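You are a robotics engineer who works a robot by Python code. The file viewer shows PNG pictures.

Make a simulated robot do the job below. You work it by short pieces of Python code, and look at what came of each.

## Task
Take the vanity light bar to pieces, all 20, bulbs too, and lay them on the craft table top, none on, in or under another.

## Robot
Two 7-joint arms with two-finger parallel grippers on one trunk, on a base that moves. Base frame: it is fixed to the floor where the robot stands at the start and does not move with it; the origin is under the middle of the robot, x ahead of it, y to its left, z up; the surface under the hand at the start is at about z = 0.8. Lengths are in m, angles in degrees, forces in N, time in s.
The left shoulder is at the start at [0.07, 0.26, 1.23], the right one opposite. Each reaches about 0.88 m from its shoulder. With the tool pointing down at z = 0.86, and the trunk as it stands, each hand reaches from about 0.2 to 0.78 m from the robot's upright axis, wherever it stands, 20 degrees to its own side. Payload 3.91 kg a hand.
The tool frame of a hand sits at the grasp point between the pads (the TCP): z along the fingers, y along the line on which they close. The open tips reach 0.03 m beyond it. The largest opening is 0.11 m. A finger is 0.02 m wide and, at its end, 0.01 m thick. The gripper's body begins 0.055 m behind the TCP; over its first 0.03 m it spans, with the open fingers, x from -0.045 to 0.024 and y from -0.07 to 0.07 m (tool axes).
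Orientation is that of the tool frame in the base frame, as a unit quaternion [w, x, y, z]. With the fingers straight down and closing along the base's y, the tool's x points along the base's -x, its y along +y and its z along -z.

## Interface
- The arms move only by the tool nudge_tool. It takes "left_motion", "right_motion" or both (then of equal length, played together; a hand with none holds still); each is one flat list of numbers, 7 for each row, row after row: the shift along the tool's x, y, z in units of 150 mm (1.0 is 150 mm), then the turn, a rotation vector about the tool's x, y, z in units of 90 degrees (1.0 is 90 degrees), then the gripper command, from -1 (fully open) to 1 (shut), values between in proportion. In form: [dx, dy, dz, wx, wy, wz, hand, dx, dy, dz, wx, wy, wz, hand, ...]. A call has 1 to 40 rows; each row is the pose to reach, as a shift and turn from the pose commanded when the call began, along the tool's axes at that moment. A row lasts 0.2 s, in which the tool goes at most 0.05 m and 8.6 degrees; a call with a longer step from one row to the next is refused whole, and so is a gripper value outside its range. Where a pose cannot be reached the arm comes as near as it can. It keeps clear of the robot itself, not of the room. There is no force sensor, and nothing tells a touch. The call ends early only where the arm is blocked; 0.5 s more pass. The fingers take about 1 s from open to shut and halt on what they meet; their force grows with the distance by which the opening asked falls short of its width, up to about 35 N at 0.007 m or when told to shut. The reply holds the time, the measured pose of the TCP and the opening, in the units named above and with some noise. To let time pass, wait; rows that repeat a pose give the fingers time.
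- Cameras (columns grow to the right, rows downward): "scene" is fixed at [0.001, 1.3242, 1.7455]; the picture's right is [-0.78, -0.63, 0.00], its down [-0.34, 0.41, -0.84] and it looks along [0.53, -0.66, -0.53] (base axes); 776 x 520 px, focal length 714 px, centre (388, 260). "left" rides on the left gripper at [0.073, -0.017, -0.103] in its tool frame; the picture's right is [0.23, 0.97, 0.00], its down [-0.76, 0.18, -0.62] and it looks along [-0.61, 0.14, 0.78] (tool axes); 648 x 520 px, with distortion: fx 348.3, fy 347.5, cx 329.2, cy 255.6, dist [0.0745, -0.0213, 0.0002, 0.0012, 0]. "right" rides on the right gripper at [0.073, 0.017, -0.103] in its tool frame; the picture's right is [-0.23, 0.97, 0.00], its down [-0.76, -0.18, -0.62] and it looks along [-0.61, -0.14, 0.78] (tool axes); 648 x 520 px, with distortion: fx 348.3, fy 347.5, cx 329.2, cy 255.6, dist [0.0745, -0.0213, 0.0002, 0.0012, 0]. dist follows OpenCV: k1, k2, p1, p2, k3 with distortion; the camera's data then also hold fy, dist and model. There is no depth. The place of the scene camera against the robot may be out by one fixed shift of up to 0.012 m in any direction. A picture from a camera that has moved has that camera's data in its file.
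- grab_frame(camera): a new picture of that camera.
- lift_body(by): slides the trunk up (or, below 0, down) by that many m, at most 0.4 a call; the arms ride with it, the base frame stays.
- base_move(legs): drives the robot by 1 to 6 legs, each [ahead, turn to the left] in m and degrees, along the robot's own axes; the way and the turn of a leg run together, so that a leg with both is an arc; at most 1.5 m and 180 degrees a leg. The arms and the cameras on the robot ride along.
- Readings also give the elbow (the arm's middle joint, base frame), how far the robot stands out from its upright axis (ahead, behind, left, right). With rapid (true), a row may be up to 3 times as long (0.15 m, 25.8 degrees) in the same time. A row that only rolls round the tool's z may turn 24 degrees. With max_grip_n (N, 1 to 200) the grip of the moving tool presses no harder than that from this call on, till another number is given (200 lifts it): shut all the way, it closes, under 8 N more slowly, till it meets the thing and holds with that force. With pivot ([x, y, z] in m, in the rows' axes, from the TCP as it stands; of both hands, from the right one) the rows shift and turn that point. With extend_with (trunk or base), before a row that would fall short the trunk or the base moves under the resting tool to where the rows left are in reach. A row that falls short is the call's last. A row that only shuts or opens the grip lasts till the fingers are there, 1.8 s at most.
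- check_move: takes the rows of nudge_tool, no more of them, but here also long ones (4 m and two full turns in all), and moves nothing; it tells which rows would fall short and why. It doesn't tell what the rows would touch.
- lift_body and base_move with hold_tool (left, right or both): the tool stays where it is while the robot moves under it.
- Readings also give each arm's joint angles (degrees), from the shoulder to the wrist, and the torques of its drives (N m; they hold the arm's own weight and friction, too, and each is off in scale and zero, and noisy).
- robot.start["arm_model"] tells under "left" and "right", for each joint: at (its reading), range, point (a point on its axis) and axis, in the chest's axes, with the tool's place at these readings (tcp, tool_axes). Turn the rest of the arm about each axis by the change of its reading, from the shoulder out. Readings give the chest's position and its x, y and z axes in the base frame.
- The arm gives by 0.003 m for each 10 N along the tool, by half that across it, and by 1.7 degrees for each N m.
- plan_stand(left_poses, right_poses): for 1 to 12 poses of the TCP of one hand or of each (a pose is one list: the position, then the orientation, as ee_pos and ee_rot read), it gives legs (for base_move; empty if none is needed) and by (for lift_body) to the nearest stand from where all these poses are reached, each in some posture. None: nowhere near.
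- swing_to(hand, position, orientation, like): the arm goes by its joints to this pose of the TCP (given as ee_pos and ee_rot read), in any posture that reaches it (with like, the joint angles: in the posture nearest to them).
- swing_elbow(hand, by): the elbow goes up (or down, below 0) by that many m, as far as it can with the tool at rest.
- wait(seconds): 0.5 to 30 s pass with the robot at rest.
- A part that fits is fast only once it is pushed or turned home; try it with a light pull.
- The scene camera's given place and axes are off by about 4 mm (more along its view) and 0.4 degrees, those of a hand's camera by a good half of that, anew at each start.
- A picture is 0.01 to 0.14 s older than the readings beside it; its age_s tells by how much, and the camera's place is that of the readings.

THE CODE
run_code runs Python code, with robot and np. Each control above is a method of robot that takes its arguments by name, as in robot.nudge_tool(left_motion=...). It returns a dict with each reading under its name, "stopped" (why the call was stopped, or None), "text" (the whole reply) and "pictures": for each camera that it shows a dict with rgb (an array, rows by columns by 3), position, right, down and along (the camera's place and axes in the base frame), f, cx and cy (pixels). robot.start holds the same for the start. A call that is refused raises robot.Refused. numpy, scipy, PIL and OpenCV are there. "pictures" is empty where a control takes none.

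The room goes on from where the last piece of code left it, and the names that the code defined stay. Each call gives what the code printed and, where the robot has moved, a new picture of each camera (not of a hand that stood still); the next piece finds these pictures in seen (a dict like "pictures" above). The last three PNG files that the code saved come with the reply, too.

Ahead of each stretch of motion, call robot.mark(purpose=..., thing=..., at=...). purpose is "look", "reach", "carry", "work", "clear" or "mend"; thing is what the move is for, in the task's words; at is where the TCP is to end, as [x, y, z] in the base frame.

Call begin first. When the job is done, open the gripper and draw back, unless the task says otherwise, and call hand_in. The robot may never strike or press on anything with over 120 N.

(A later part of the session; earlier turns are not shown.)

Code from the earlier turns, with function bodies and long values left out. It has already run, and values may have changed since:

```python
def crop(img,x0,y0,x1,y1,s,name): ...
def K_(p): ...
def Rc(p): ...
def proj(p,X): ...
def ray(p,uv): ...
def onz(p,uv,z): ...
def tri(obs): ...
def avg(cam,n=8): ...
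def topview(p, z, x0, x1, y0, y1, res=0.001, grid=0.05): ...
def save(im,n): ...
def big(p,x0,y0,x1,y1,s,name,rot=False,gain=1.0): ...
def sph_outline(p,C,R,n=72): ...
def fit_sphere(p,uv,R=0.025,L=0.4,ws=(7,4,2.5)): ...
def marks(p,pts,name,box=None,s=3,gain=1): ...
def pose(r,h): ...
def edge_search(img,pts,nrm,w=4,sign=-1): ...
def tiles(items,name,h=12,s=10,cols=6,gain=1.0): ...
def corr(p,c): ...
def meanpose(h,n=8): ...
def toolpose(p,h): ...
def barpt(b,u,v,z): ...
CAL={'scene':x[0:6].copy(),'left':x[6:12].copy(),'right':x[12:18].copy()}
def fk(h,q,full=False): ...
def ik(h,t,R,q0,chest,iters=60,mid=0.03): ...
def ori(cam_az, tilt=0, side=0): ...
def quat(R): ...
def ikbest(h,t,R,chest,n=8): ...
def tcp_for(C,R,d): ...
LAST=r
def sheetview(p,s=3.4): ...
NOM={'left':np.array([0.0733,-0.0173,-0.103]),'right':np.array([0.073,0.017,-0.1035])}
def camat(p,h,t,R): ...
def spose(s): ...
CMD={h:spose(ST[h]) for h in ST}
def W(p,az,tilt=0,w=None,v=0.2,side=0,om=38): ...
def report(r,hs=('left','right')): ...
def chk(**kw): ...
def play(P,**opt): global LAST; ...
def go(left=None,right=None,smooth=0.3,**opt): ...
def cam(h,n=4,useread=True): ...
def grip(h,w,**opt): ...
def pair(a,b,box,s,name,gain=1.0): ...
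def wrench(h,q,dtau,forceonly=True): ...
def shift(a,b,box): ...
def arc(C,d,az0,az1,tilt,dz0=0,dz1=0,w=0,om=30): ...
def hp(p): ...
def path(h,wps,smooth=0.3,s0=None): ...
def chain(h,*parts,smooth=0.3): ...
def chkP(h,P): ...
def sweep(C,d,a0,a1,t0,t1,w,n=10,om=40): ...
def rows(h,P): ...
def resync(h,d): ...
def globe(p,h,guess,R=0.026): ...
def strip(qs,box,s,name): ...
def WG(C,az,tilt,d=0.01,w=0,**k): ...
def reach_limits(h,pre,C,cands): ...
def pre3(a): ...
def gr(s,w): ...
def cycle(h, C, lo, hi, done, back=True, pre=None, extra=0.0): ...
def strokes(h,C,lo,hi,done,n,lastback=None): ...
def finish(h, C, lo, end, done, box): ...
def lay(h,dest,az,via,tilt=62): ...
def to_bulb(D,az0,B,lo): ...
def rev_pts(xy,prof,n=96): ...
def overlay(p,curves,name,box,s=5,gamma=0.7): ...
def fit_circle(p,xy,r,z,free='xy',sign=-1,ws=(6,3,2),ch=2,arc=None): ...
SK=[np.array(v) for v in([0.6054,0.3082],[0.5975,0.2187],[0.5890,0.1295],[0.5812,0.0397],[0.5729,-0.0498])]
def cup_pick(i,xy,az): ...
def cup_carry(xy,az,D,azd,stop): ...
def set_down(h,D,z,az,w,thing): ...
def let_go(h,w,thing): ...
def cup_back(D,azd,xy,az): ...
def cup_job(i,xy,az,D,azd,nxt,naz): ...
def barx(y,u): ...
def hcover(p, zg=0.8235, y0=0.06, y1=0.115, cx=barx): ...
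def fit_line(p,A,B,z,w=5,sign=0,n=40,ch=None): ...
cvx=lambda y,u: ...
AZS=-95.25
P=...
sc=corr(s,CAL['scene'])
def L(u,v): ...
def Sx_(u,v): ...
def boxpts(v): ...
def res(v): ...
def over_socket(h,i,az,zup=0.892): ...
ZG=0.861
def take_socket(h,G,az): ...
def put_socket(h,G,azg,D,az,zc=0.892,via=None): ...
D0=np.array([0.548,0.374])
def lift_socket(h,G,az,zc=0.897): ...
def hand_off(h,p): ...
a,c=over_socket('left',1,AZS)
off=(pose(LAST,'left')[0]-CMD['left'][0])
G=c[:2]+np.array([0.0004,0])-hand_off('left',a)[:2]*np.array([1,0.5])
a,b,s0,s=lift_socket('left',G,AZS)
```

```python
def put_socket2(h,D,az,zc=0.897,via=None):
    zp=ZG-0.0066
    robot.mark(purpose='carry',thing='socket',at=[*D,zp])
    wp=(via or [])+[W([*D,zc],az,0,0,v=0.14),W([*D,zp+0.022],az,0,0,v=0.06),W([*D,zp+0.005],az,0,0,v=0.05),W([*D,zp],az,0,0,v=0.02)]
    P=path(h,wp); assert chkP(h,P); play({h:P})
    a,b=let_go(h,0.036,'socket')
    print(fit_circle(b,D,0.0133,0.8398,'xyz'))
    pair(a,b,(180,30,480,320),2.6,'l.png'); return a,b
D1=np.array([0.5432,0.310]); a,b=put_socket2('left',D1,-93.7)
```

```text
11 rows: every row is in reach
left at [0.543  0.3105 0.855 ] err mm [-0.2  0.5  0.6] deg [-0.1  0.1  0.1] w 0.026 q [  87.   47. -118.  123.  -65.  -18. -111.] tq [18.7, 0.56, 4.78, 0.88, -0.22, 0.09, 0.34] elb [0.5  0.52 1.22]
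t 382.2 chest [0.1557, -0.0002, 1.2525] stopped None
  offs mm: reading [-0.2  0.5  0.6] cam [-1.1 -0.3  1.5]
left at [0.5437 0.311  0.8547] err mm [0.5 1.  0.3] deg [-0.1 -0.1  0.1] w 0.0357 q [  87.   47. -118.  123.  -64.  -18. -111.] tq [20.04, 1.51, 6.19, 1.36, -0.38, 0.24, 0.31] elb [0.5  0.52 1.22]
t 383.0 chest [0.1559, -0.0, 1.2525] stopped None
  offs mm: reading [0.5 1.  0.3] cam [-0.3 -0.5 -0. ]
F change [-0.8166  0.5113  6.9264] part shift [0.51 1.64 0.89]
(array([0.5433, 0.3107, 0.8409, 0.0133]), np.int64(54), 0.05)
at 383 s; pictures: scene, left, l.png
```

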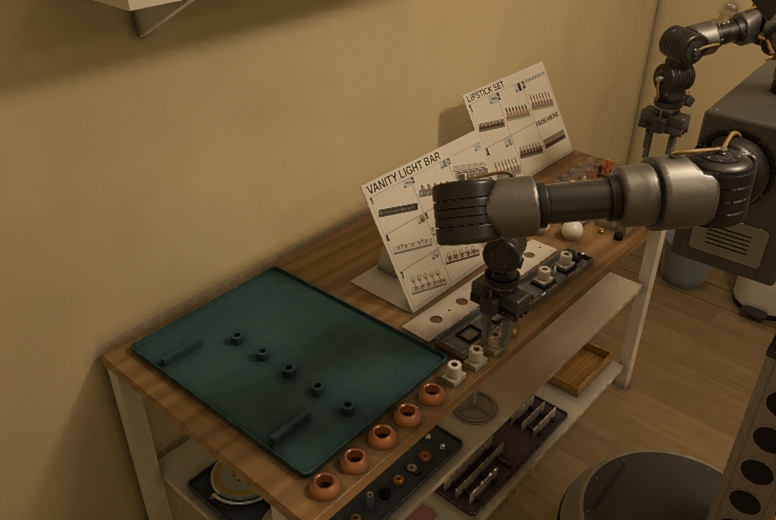

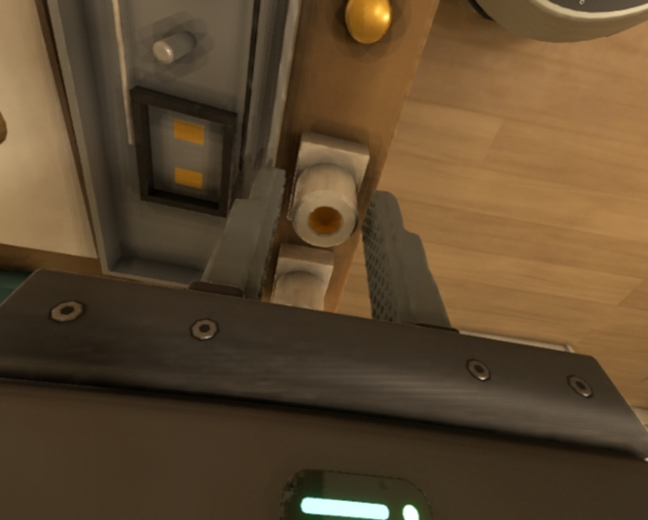

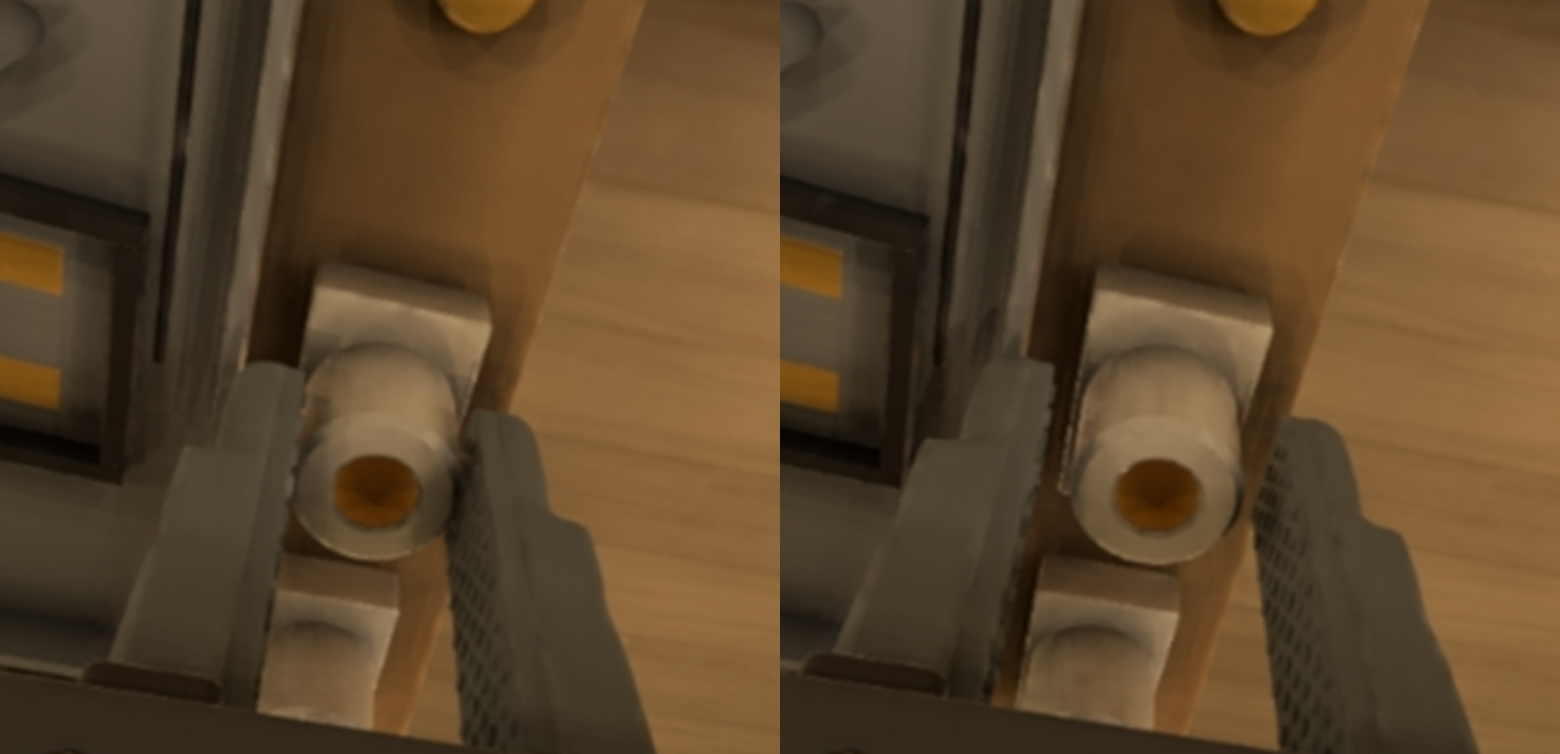

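```python
robot.mark(purpose='clear',thing='socket',at=[0.47,0.38,1.0])
P=path('left',[W([*D1,0.885],-93.7,0,0.036,v=0.1),W([0.53,0.32,0.93],-93.7,0,0.06,v=0.2),W([0.47,0.38,1.0],-92,0,0.10,v=0.2)]); assert chkP('left',P); play({'left':P})
robot.mark(purpose='reach',thing='socket',at=[*SK[4][:2],ZG])
P=path('right',[W([0.565,-0.12,0.925],-94.5,0,0.042,v=0.22),W([*SK[4][:2],0.892],AZS,0,0.042,v=0.14)]); assert chkP('right',P); play({'right':P})
a=cam('right'); print(fit_circle(a,SK[4][:2],0.0133,0.8465,'xyz'),fit_circle(a,SK[4][:2],0.0133,0.8465,'xy'))
s=avg('scene',6); sc=corr(s,CAL['scene'])
big(a,0,0,648,400,2,'r.png'); save(topview(sc,0.80,0.47,0.80,-0.33,0.10,res=0.0005,grid=0.05),'t.png')
```

```text
7 rows: left hand would fall short: row 6, 7 (row 6: joint 3, 4 at its end (1 is at the shoulder); short by 0.007 m and 0.0 degrees; the last pose is in reach with the trunk moved by 0.05 m; with extend_with the robot looks for a place from which the rows are in reach)
Traceback (most recent call last):
  File "code100", line 2, in <module>
    P=path('left',[W([*D1,0.885],-93.7,0,0.036,v=0.1),W([0.53,0.32,0.93],-93.7,0,0.06,v=0.2),W([0.47,0.38,1.0],-92,0,0.10,v=0.2)]); assert chkP('left',P); play({'left':P})
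                                                                                                                                           ~~~~^^^^^^^^^^
AssertionError
at 383 s; pictures: scene
```

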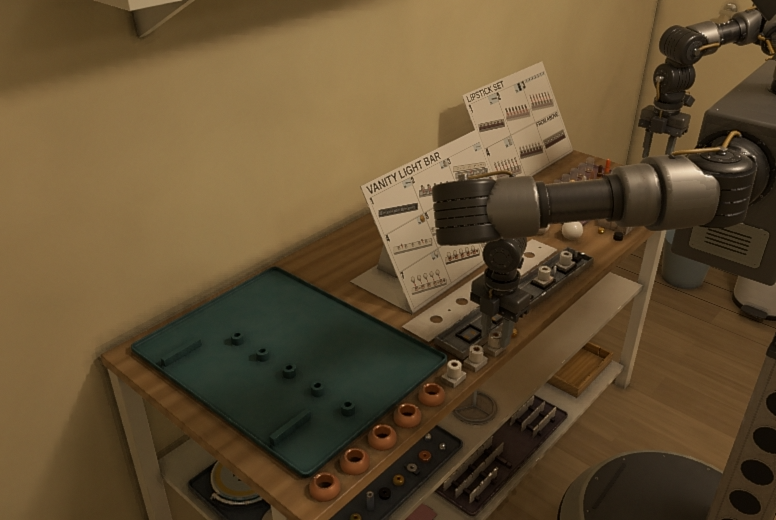

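```python
P=path('left',[W([*D1,0.885],-93.7,0,0.036,v=0.1),W([0.54,0.33,0.93],-93.7,0,0.06,v=0.2),W([0.53,0.41,1.0],-92,0,0.10,v=0.2)]); assert chkP('left',P)
robot.mark(purpose='clear',thing='socket',at=[0.53,0.41,1.0]); play({'left':P})
P=path('right',[W([0.565,-0.12,0.925],-94.5,0,0.042,v=0.22),W([*SK[4][:2],0.892],AZS,0,0.042,v=0.14)]); assert chkP('right',P)
robot.mark(purpose='reach',thing='socket',at=[*SK[4][:2],ZG]); play({'right':P})
a=cam('right'); print(fit_circle(a,SK[4][:2],0.0133,0.8465,'xyz'),fit_circle(a,SK[4][:2],0.0133,0.8465,'xy'))
s=avg('scene',6); sc=corr(s,CAL['scene'])
big(a,0,0,648,400,2,'r.png'); save(topview(sc,0.80,0.47,0.80,-0.33,0.10,res=0.0005,grid=0.05),'t.png')
```

```text
7 rows: every row is in reach
left at [0.529  0.4101 1.0004] err mm [-1.   0.1  0.4] deg [0.1 0.1 0.1] w 0.0995 q [ 114.   66. -119.  132.  -79.    3. -119.] tq [15.68, -5.42, 5.23, -1.5, -0.38, 0.11, 0.44] elb [0.39 0.59 1.31]
t 384.9 chest [0.156, 0.0005, 1.2532] stopped None
12 rows: every row is in reach
right at [ 0.5728 -0.0477  0.8921] err mm [-0.1  2.1  0.1] deg [-0.4 -0.1  0.1] w 0.0429 q [  92.    4. -113.  109.  -68.   -5.  108.] tq [19.27, 0.05, 5.76, 1.59, 0.05, -0.01, -0.08] elb [ 0.61 -0.26  1.25]
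t 387.7 chest [0.1556, -0.0004, 1.247] stopped None
  offs mm: reading [-0.1  2.1  0.1] cam [ 0.8  1.7 -0.8]
(array([ 0.5721, -0.051 ,  0.8457,  0.0133]), np.int64(77), 0.04) (array([ 0.572 , -0.0514,  0.8465,  0.0133]), np.int64(77), 0.08)
at 388 s; pictures: scene, right, left, r.png, t.png
```

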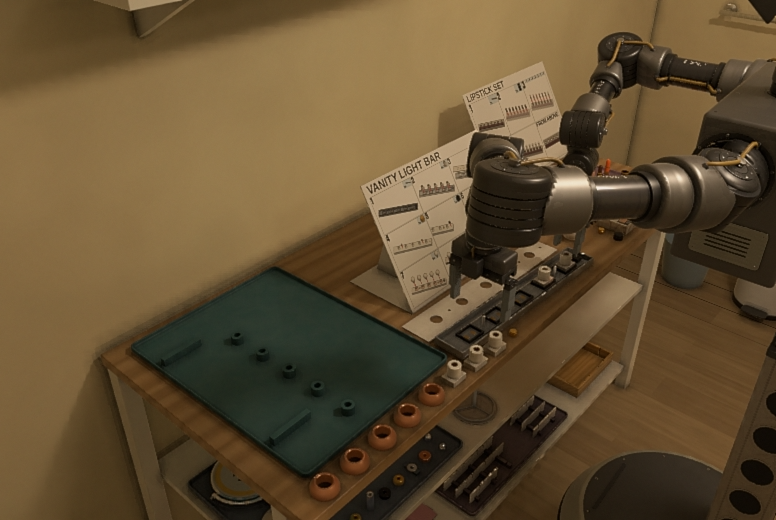

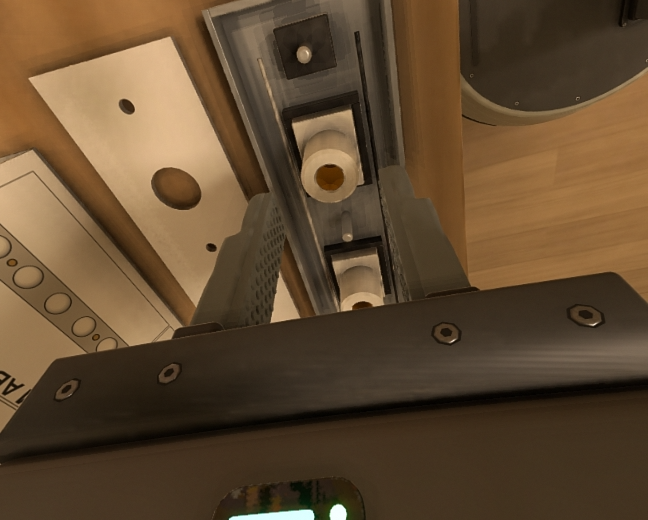

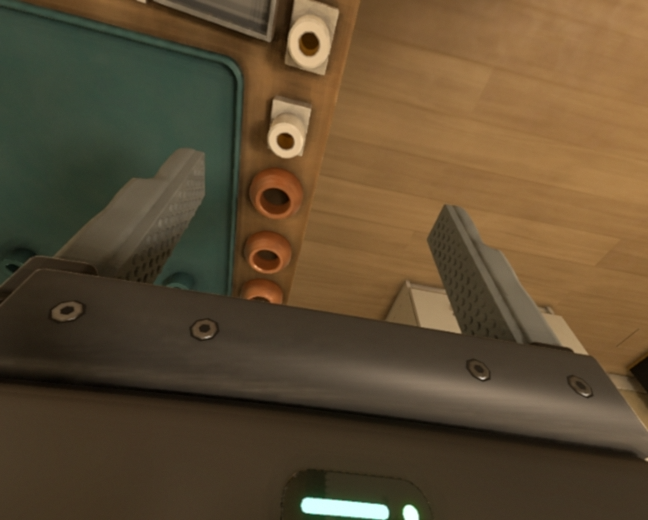

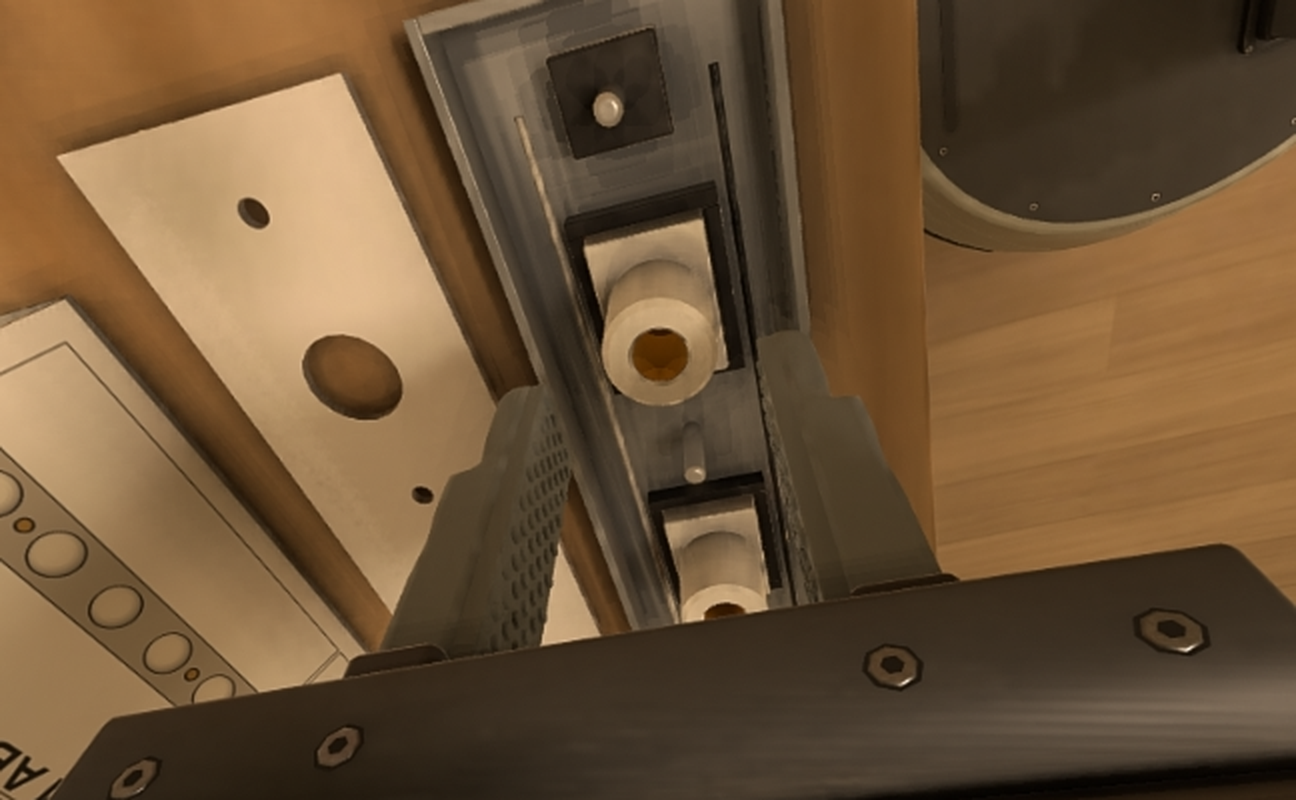

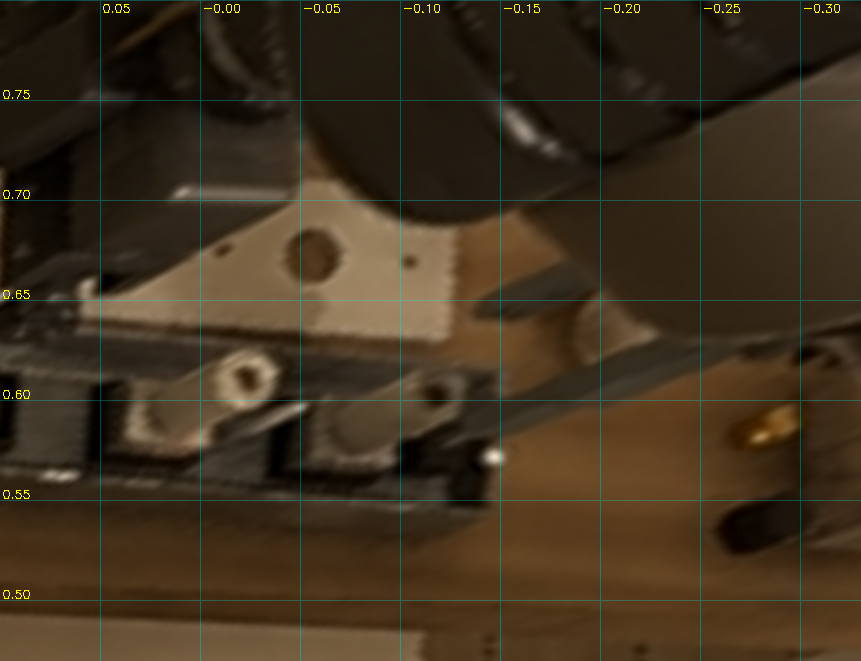

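```python
G=np.array([0.5718,-0.0518]); a,b,s0,s=lift_socket('right',G,AZS,zc=0.902)
```

```text
4 rows: every row is in reach
right at [ 0.5723 -0.0511  0.861 ] err mm [ 0.5  0.7 -0. ] deg [-0.2 -0.2 -0. ] w 0.0381 q [  90.    4. -117.  107.  -64.   -8.  106.] tq [19.93, -0.78, 5.74, 1.92, -0.05, 0.01, -0.06] elb [ 0.61 -0.26  1.23]
t 388.9 chest [0.1559, -0.0003, 1.247] stopped None
right at [ 0.5724 -0.0508  0.8607] err mm [ 0.6  1.  -0.3] deg [ 0.2 -0.   0.1] w 0.0261 q [  90.    4. -117.  106.  -64.   -8.  106.] tq [18.95, -0.64, 5.57, 1.96, -0.08, 0.04, -0.04] elb [ 0.61 -0.26  1.23]
t 390.0 chest [0.1556, -0.0004, 1.247] stopped None
  offs mm: reading [ 0.6  1.  -0.3] cam [-0.4  1.  -2.5]
right at [ 0.5721 -0.0504  0.902 ] err mm [0.3 1.4 0. ] deg [ 0.2 -0.   0.1] w 0.0261 q [  94.    5. -113.  110.  -67.   -4.  109.] tq [19.24, -0.06, 5.79, 0.91, -0.03, 0.18, -0.12] elb [ 0.61 -0.27  1.26]
t 391.9 chest [0.1558, -0.0003, 1.247] stopped None
F [ 0.1779 -0.0033  0.75  ]
  offs mm: reading [0.3 1.4 0. ] cam [-1.3  1.4 -1.7]
socket [ 0.01 -0.38  0.91]
at 392 s; pictures: scene, right, l.png, s.png
```

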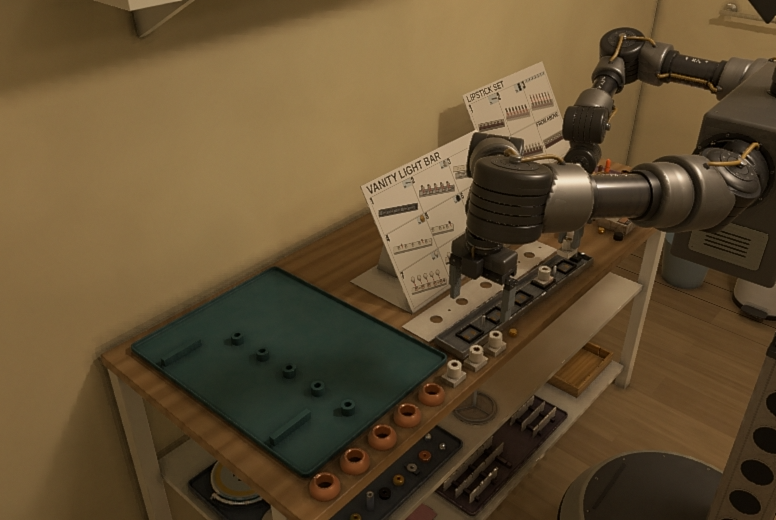

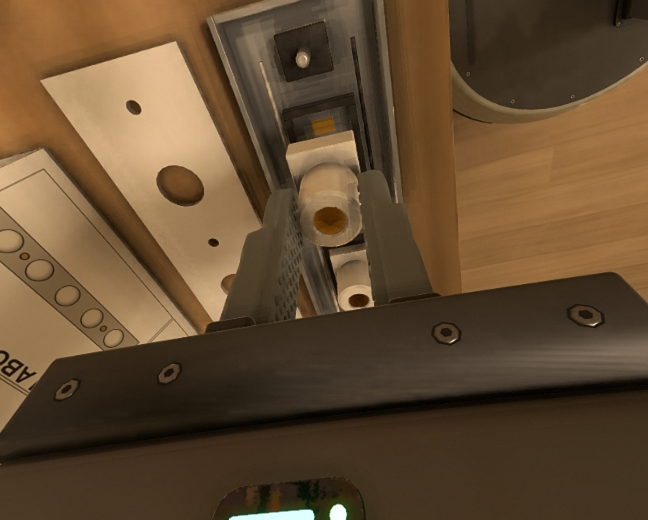

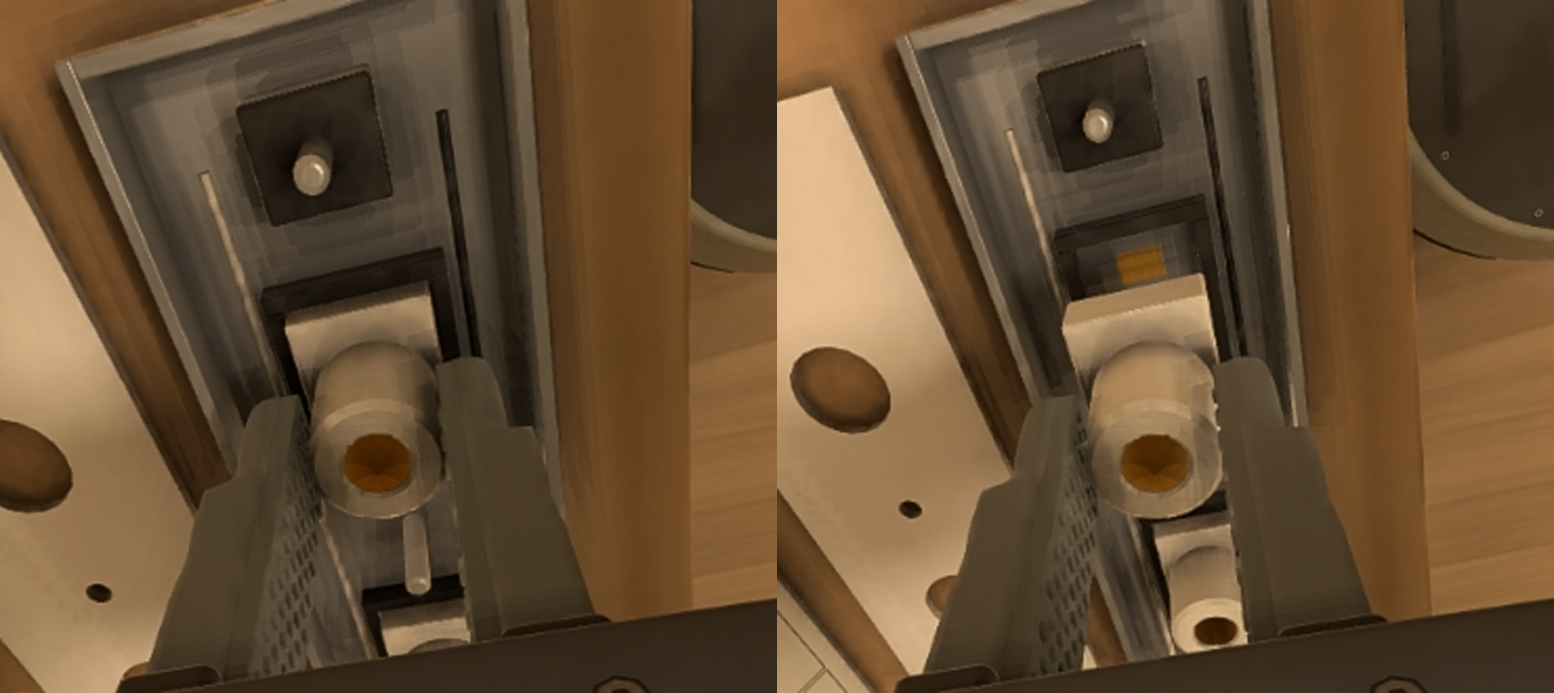

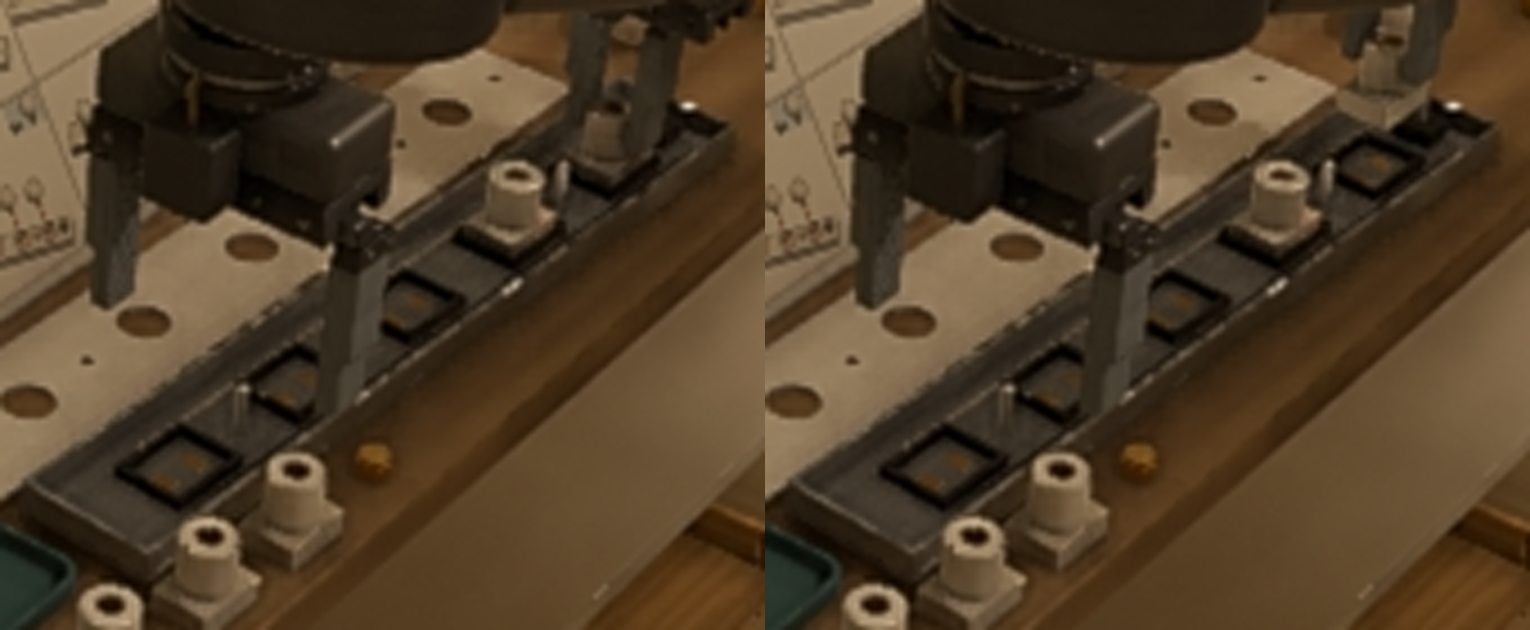

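```python
X,e=tri([(a,(298.4,83.0)),(b,(302.2,59.2))]); print(X,e); assert X[2]<0.842
D4=np.array([0.541,-0.219]); a,b=put_socket2('right',D4,-92.5,zc=0.902)
big(b,0,0,648,400,2,'r.png')
```

```text
[ 0.569  -0.0959  0.8237] [array([-0.7, -0.2]), array([0.6, 0.2])]
13 rows: every row is in reach
right at [ 0.5395 -0.2187  0.8553] err mm [-1.5  0.3  0.9] deg [-0.1 -0.2  0.1] w 0.0261 q [  88.   30. -122.  123.  -63.  -19.   92.] tq [17.41, 0.1, 4.59, 2.71, 0.14, 0.18, -0.11] elb [ 0.57 -0.42  1.23]
t 394.8 chest [0.1556, -0.0004, 1.2575] stopped None
  offs mm: reading [-1.5  0.3  0.9] cam [-1.  -0.4 -1.3]
right at [ 0.5398 -0.2186  0.8552] err mm [-1.2  0.4  0.8] deg [-0.1 -0.2  0.1] w 0.036 q [  88.   30. -121.  123.  -63.  -19.   91.] tq [17.18, -0.81, 4.61, 2.82, -0.07, 0.01, -0.05] elb [ 0.57 -0.42  1.23]
t 395.3 chest [0.1557, -0.0003, 1.2575] stopped None
  offs mm: reading [-1.2  0.4  0.8] cam [-0.8 -0.4 -1.4]
F change [ 0.4813 -0.4072 -0.0401] part shift [ 0.45 -0.02  0.89]
(array([ 0.5408, -0.2169,  0.8379,  0.0133]), np.int64(43), 0.06)
at 395 s; pictures: scene, right, l.png, r.png
```

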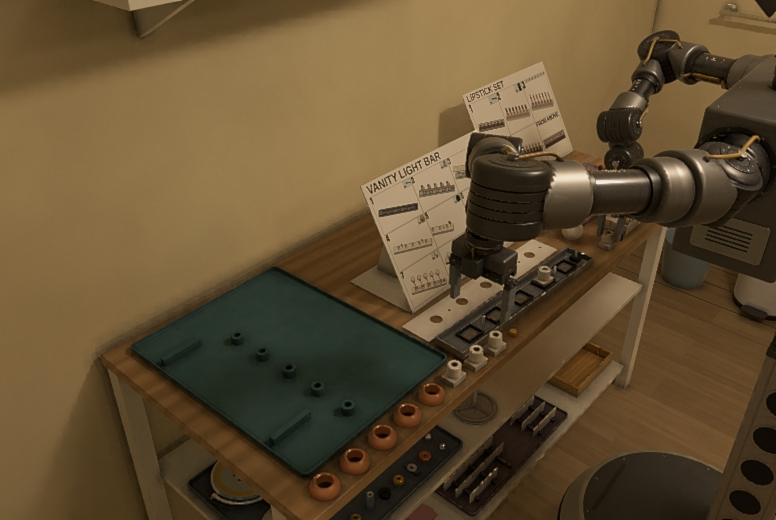

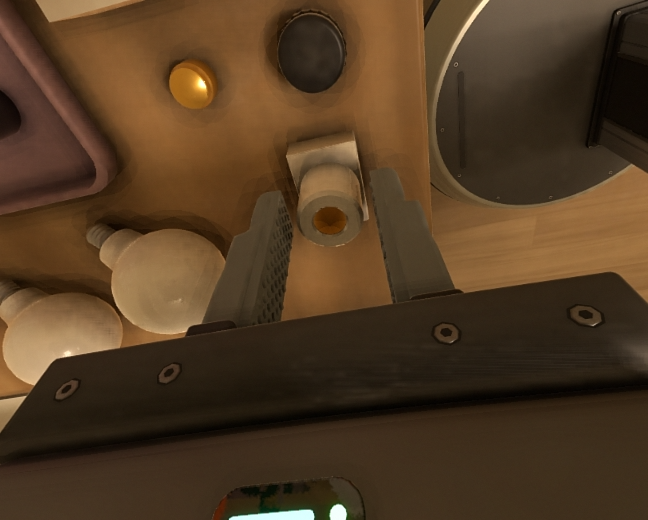

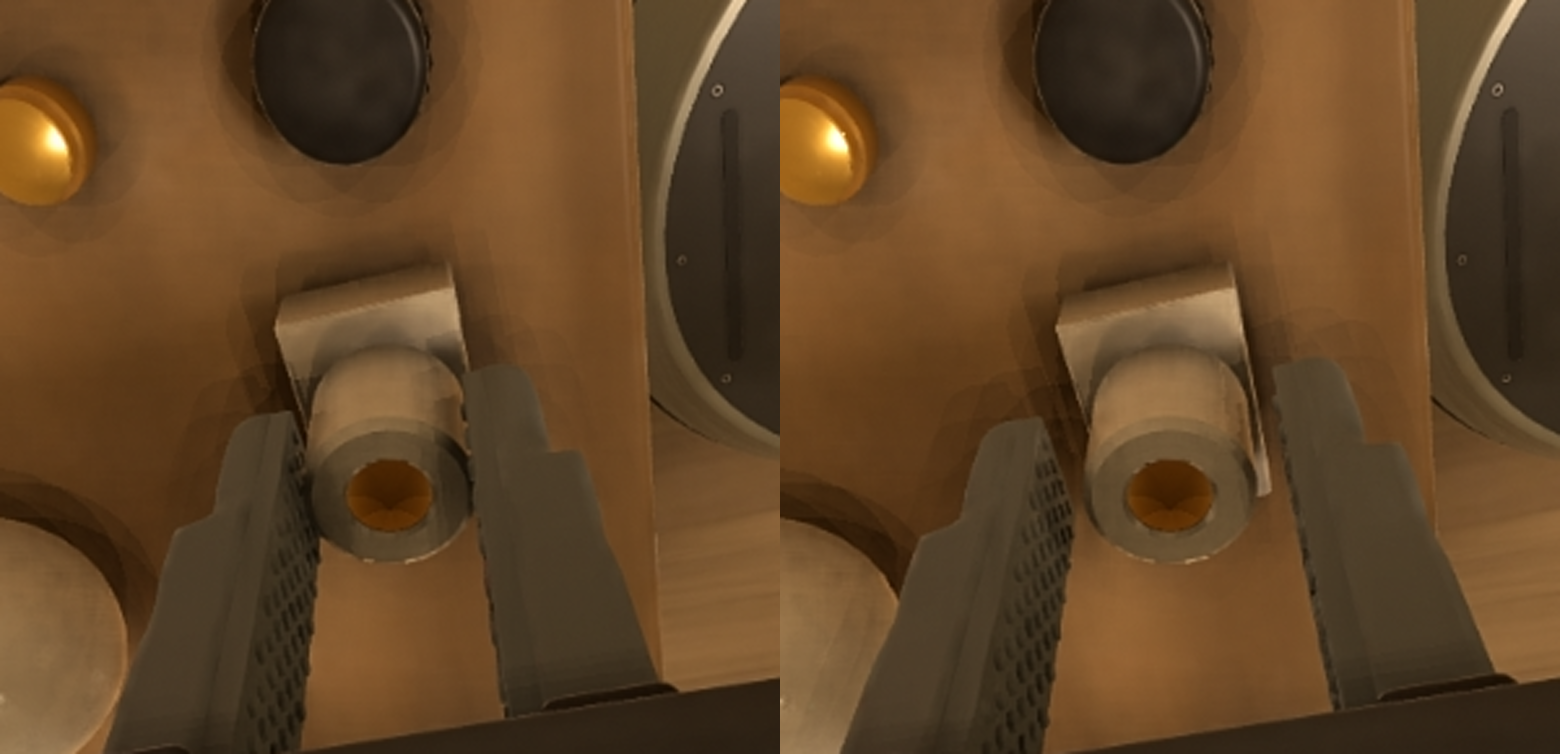

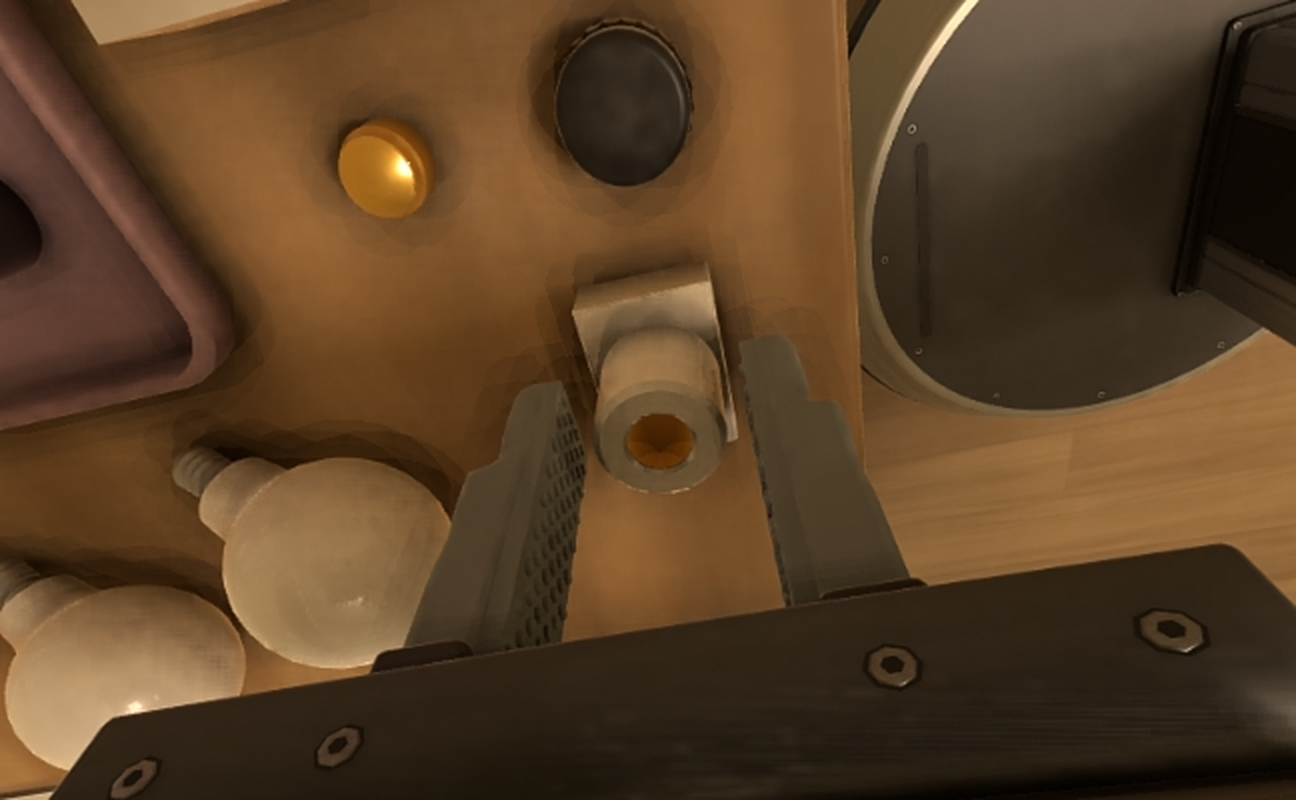

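```python
a,c=over_socket('right',3,AZS)
off=pose(LAST,'right')[0]-CMD['right'][0]
G=c[:2]-np.array([0.0002,0.0005]); print(G,off); assert np.linalg.norm(G-SK[3][:2])<0.003
a,b,s0,s=lift_socket('right',G,AZS,zc=0.902)
```

```text
11 rows: every row is in reach
right at [0.58   0.0377 0.8925] err mm [-1.2 -2.   0.5] deg [-0.2  0.   0.1] w 0.0411 q [  92.   -8. -112.   94.  -67.   -0.  107.] tq [19.9, -0.11, 6.23, 0.79, -0.02, -0.01, -0.05] elb [ 0.6  -0.18  1.25]
t 398.0 chest [0.156, -0.0006, 1.2507] stopped None
  offs mm: reading [-1.2 -2.   0.5] cam [-1.2 -2.2 -1.8]
(array([0.5807, 0.04  , 0.8455, 0.0133]), np.int64(72), 0.04) (array([0.5805, 0.0395, 0.8465, 0.0133]), np.int64(71), 0.1)
[0.5803 0.039 ] [-0.0012 -0.002   0.0005]
4 rows: every row is in reach
right at [0.579  0.0371 0.86  ] err mm [-1.3 -1.9 -1. ] deg [-0.2  0.   0.1] w 0.0381 q [  88.   -9. -115.   91.  -66.   -2.  105.] tq [19.63, -0.37, 5.8, 1.03, -0.06, 0.09, -0.07] elb [ 0.6  -0.17  1.23]
t 399.5 chest [0.1547, 0.0003, 1.2509] stopped None
right at [0.5795 0.0374 0.8599] err mm [-0.8 -1.6 -1.1] deg [-0.2 -0.1  0.1] w 0.0262 q [  88.   -9. -115.   91.  -66.   -3.  105.] tq [18.71, -0.88, 5.62, 1.35, -0.04, 0.02, -0.05] elb [ 0.59 -0.17  1.22]
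t 400.7 chest [0.1546, 0.0002, 1.2509] stopped None
  offs mm: reading [-0.8 -1.6 -1.1] cam [-0.2 -1.7 -2.9]
right at [0.5798 0.039  0.9003] err mm [-0.5  0.  -1.7] deg [-0.2 -0.1  0.1] w 0.0262 q [  92.   -8. -111.   95.  -69.    0.  108.] tq [19.52, -0.73, 6.08, 0.83, -0.15, 0.03, -0.07] elb [ 0.6  -0.18  1.25]
t 402.5 chest [0.1548, 0.0002, 1.2509] stopped None
F [ 0.313 -0.324  2.282]
  offs mm: reading [-0.5  0.  -1.7] cam [ 0.1 -1.4 -1.9]
socket [ 0.17 -0.33  0.95]
at 403 s; pictures: scene, right, l.png, s.png
```

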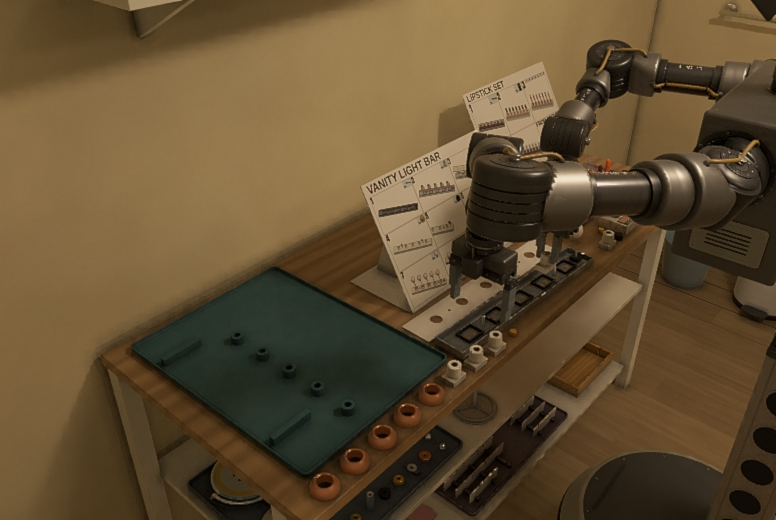

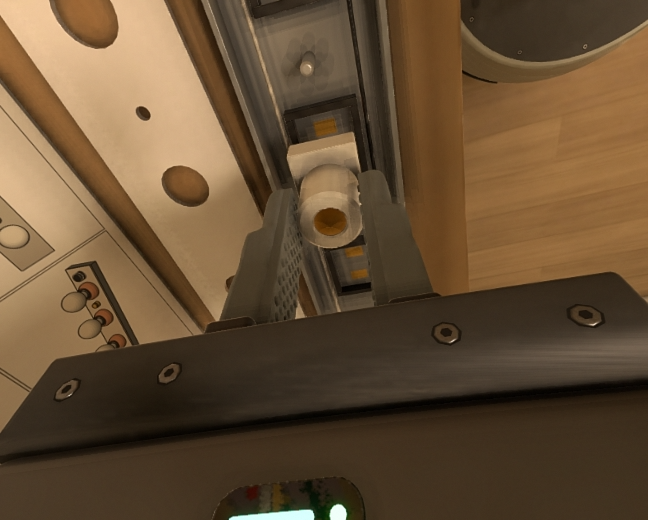

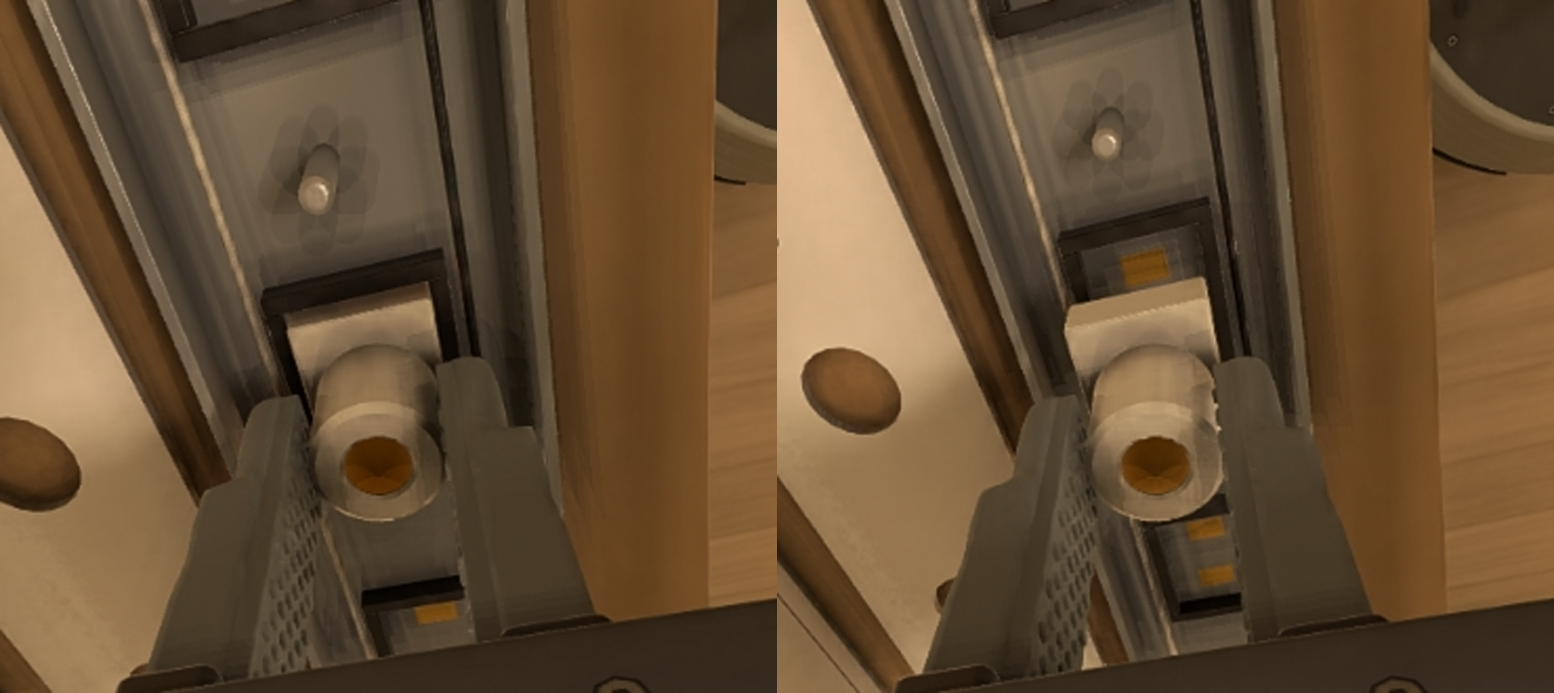

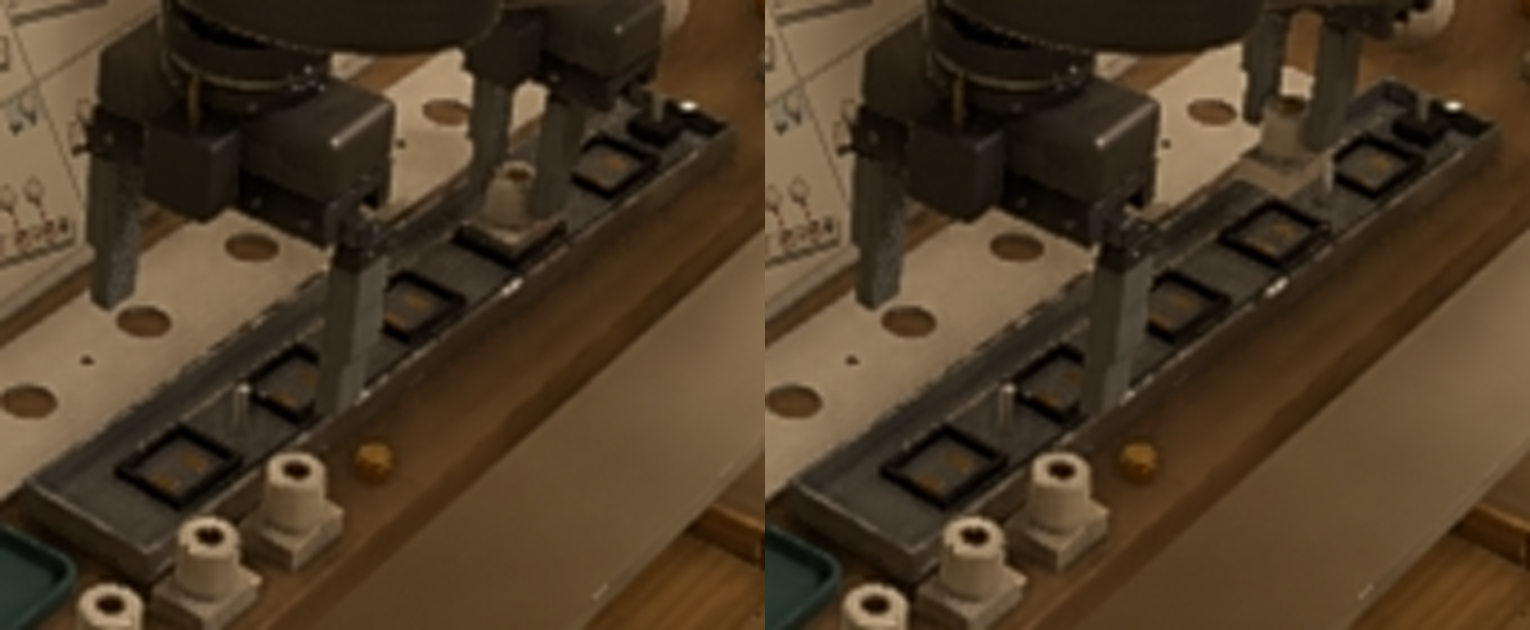

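```python
X,e=tri([(a,(299.8,92.2)),(b,(306.0,67.6))]); print(X,e); assert X[2]<0.840
D3=np.array([0.5425,-0.1595]); a,b=put_socket2('right',D3,-92.5,zc=0.902)
big(b,0,0,648,400,2,'r.png')
```

```text
[ 0.5781 -0.0029  0.8185] [array([0.3, 0.1]), array([-0.3, -0.1])]
14 rows: every row is in reach
right at [ 0.5437 -0.157   0.8551] err mm [1.2 2.5 0.7] deg [ 0.1 -0.1  0.1] w 0.0262 q [  88.   20. -119.  120.  -64.  -17.  100.] tq [18.28, -0.89, 4.98, 2.67, -0.02, 0.01, -0.1] elb [ 0.59 -0.36  1.22]
t 405.6 chest [0.1558, 0.0006, 1.2529] stopped None
  offs mm: reading [1.2 2.5 0.7] cam [-0.9  1.2 -0.1]
right at [ 0.5439 -0.1569  0.855 ] err mm [1.4 2.6 0.6] deg [ 0.1 -0.1  0.1] w 0.0358 q [  88.   20. -119.  120.  -64.  -17.  100.] tq [18.44, -0.66, 4.96, 2.65, -0.08, 0.08, -0.09] elb [ 0.59 -0.36  1.22]
t 406.2 chest [0.1558, 0.0006, 1.2529] stopped None
  offs mm: reading [1.4 2.6 0.6] cam [-0.7  1.2 -0.2]
F change [-0.2038 -0.3205  0.5387] part shift [-0.17 -0.21  0.89]
(array([ 0.5403, -0.1643,  0.8499,  0.0133]), np.int64(40), 0.14)
at 406 s; pictures: scene, right, l.png, r.png
```

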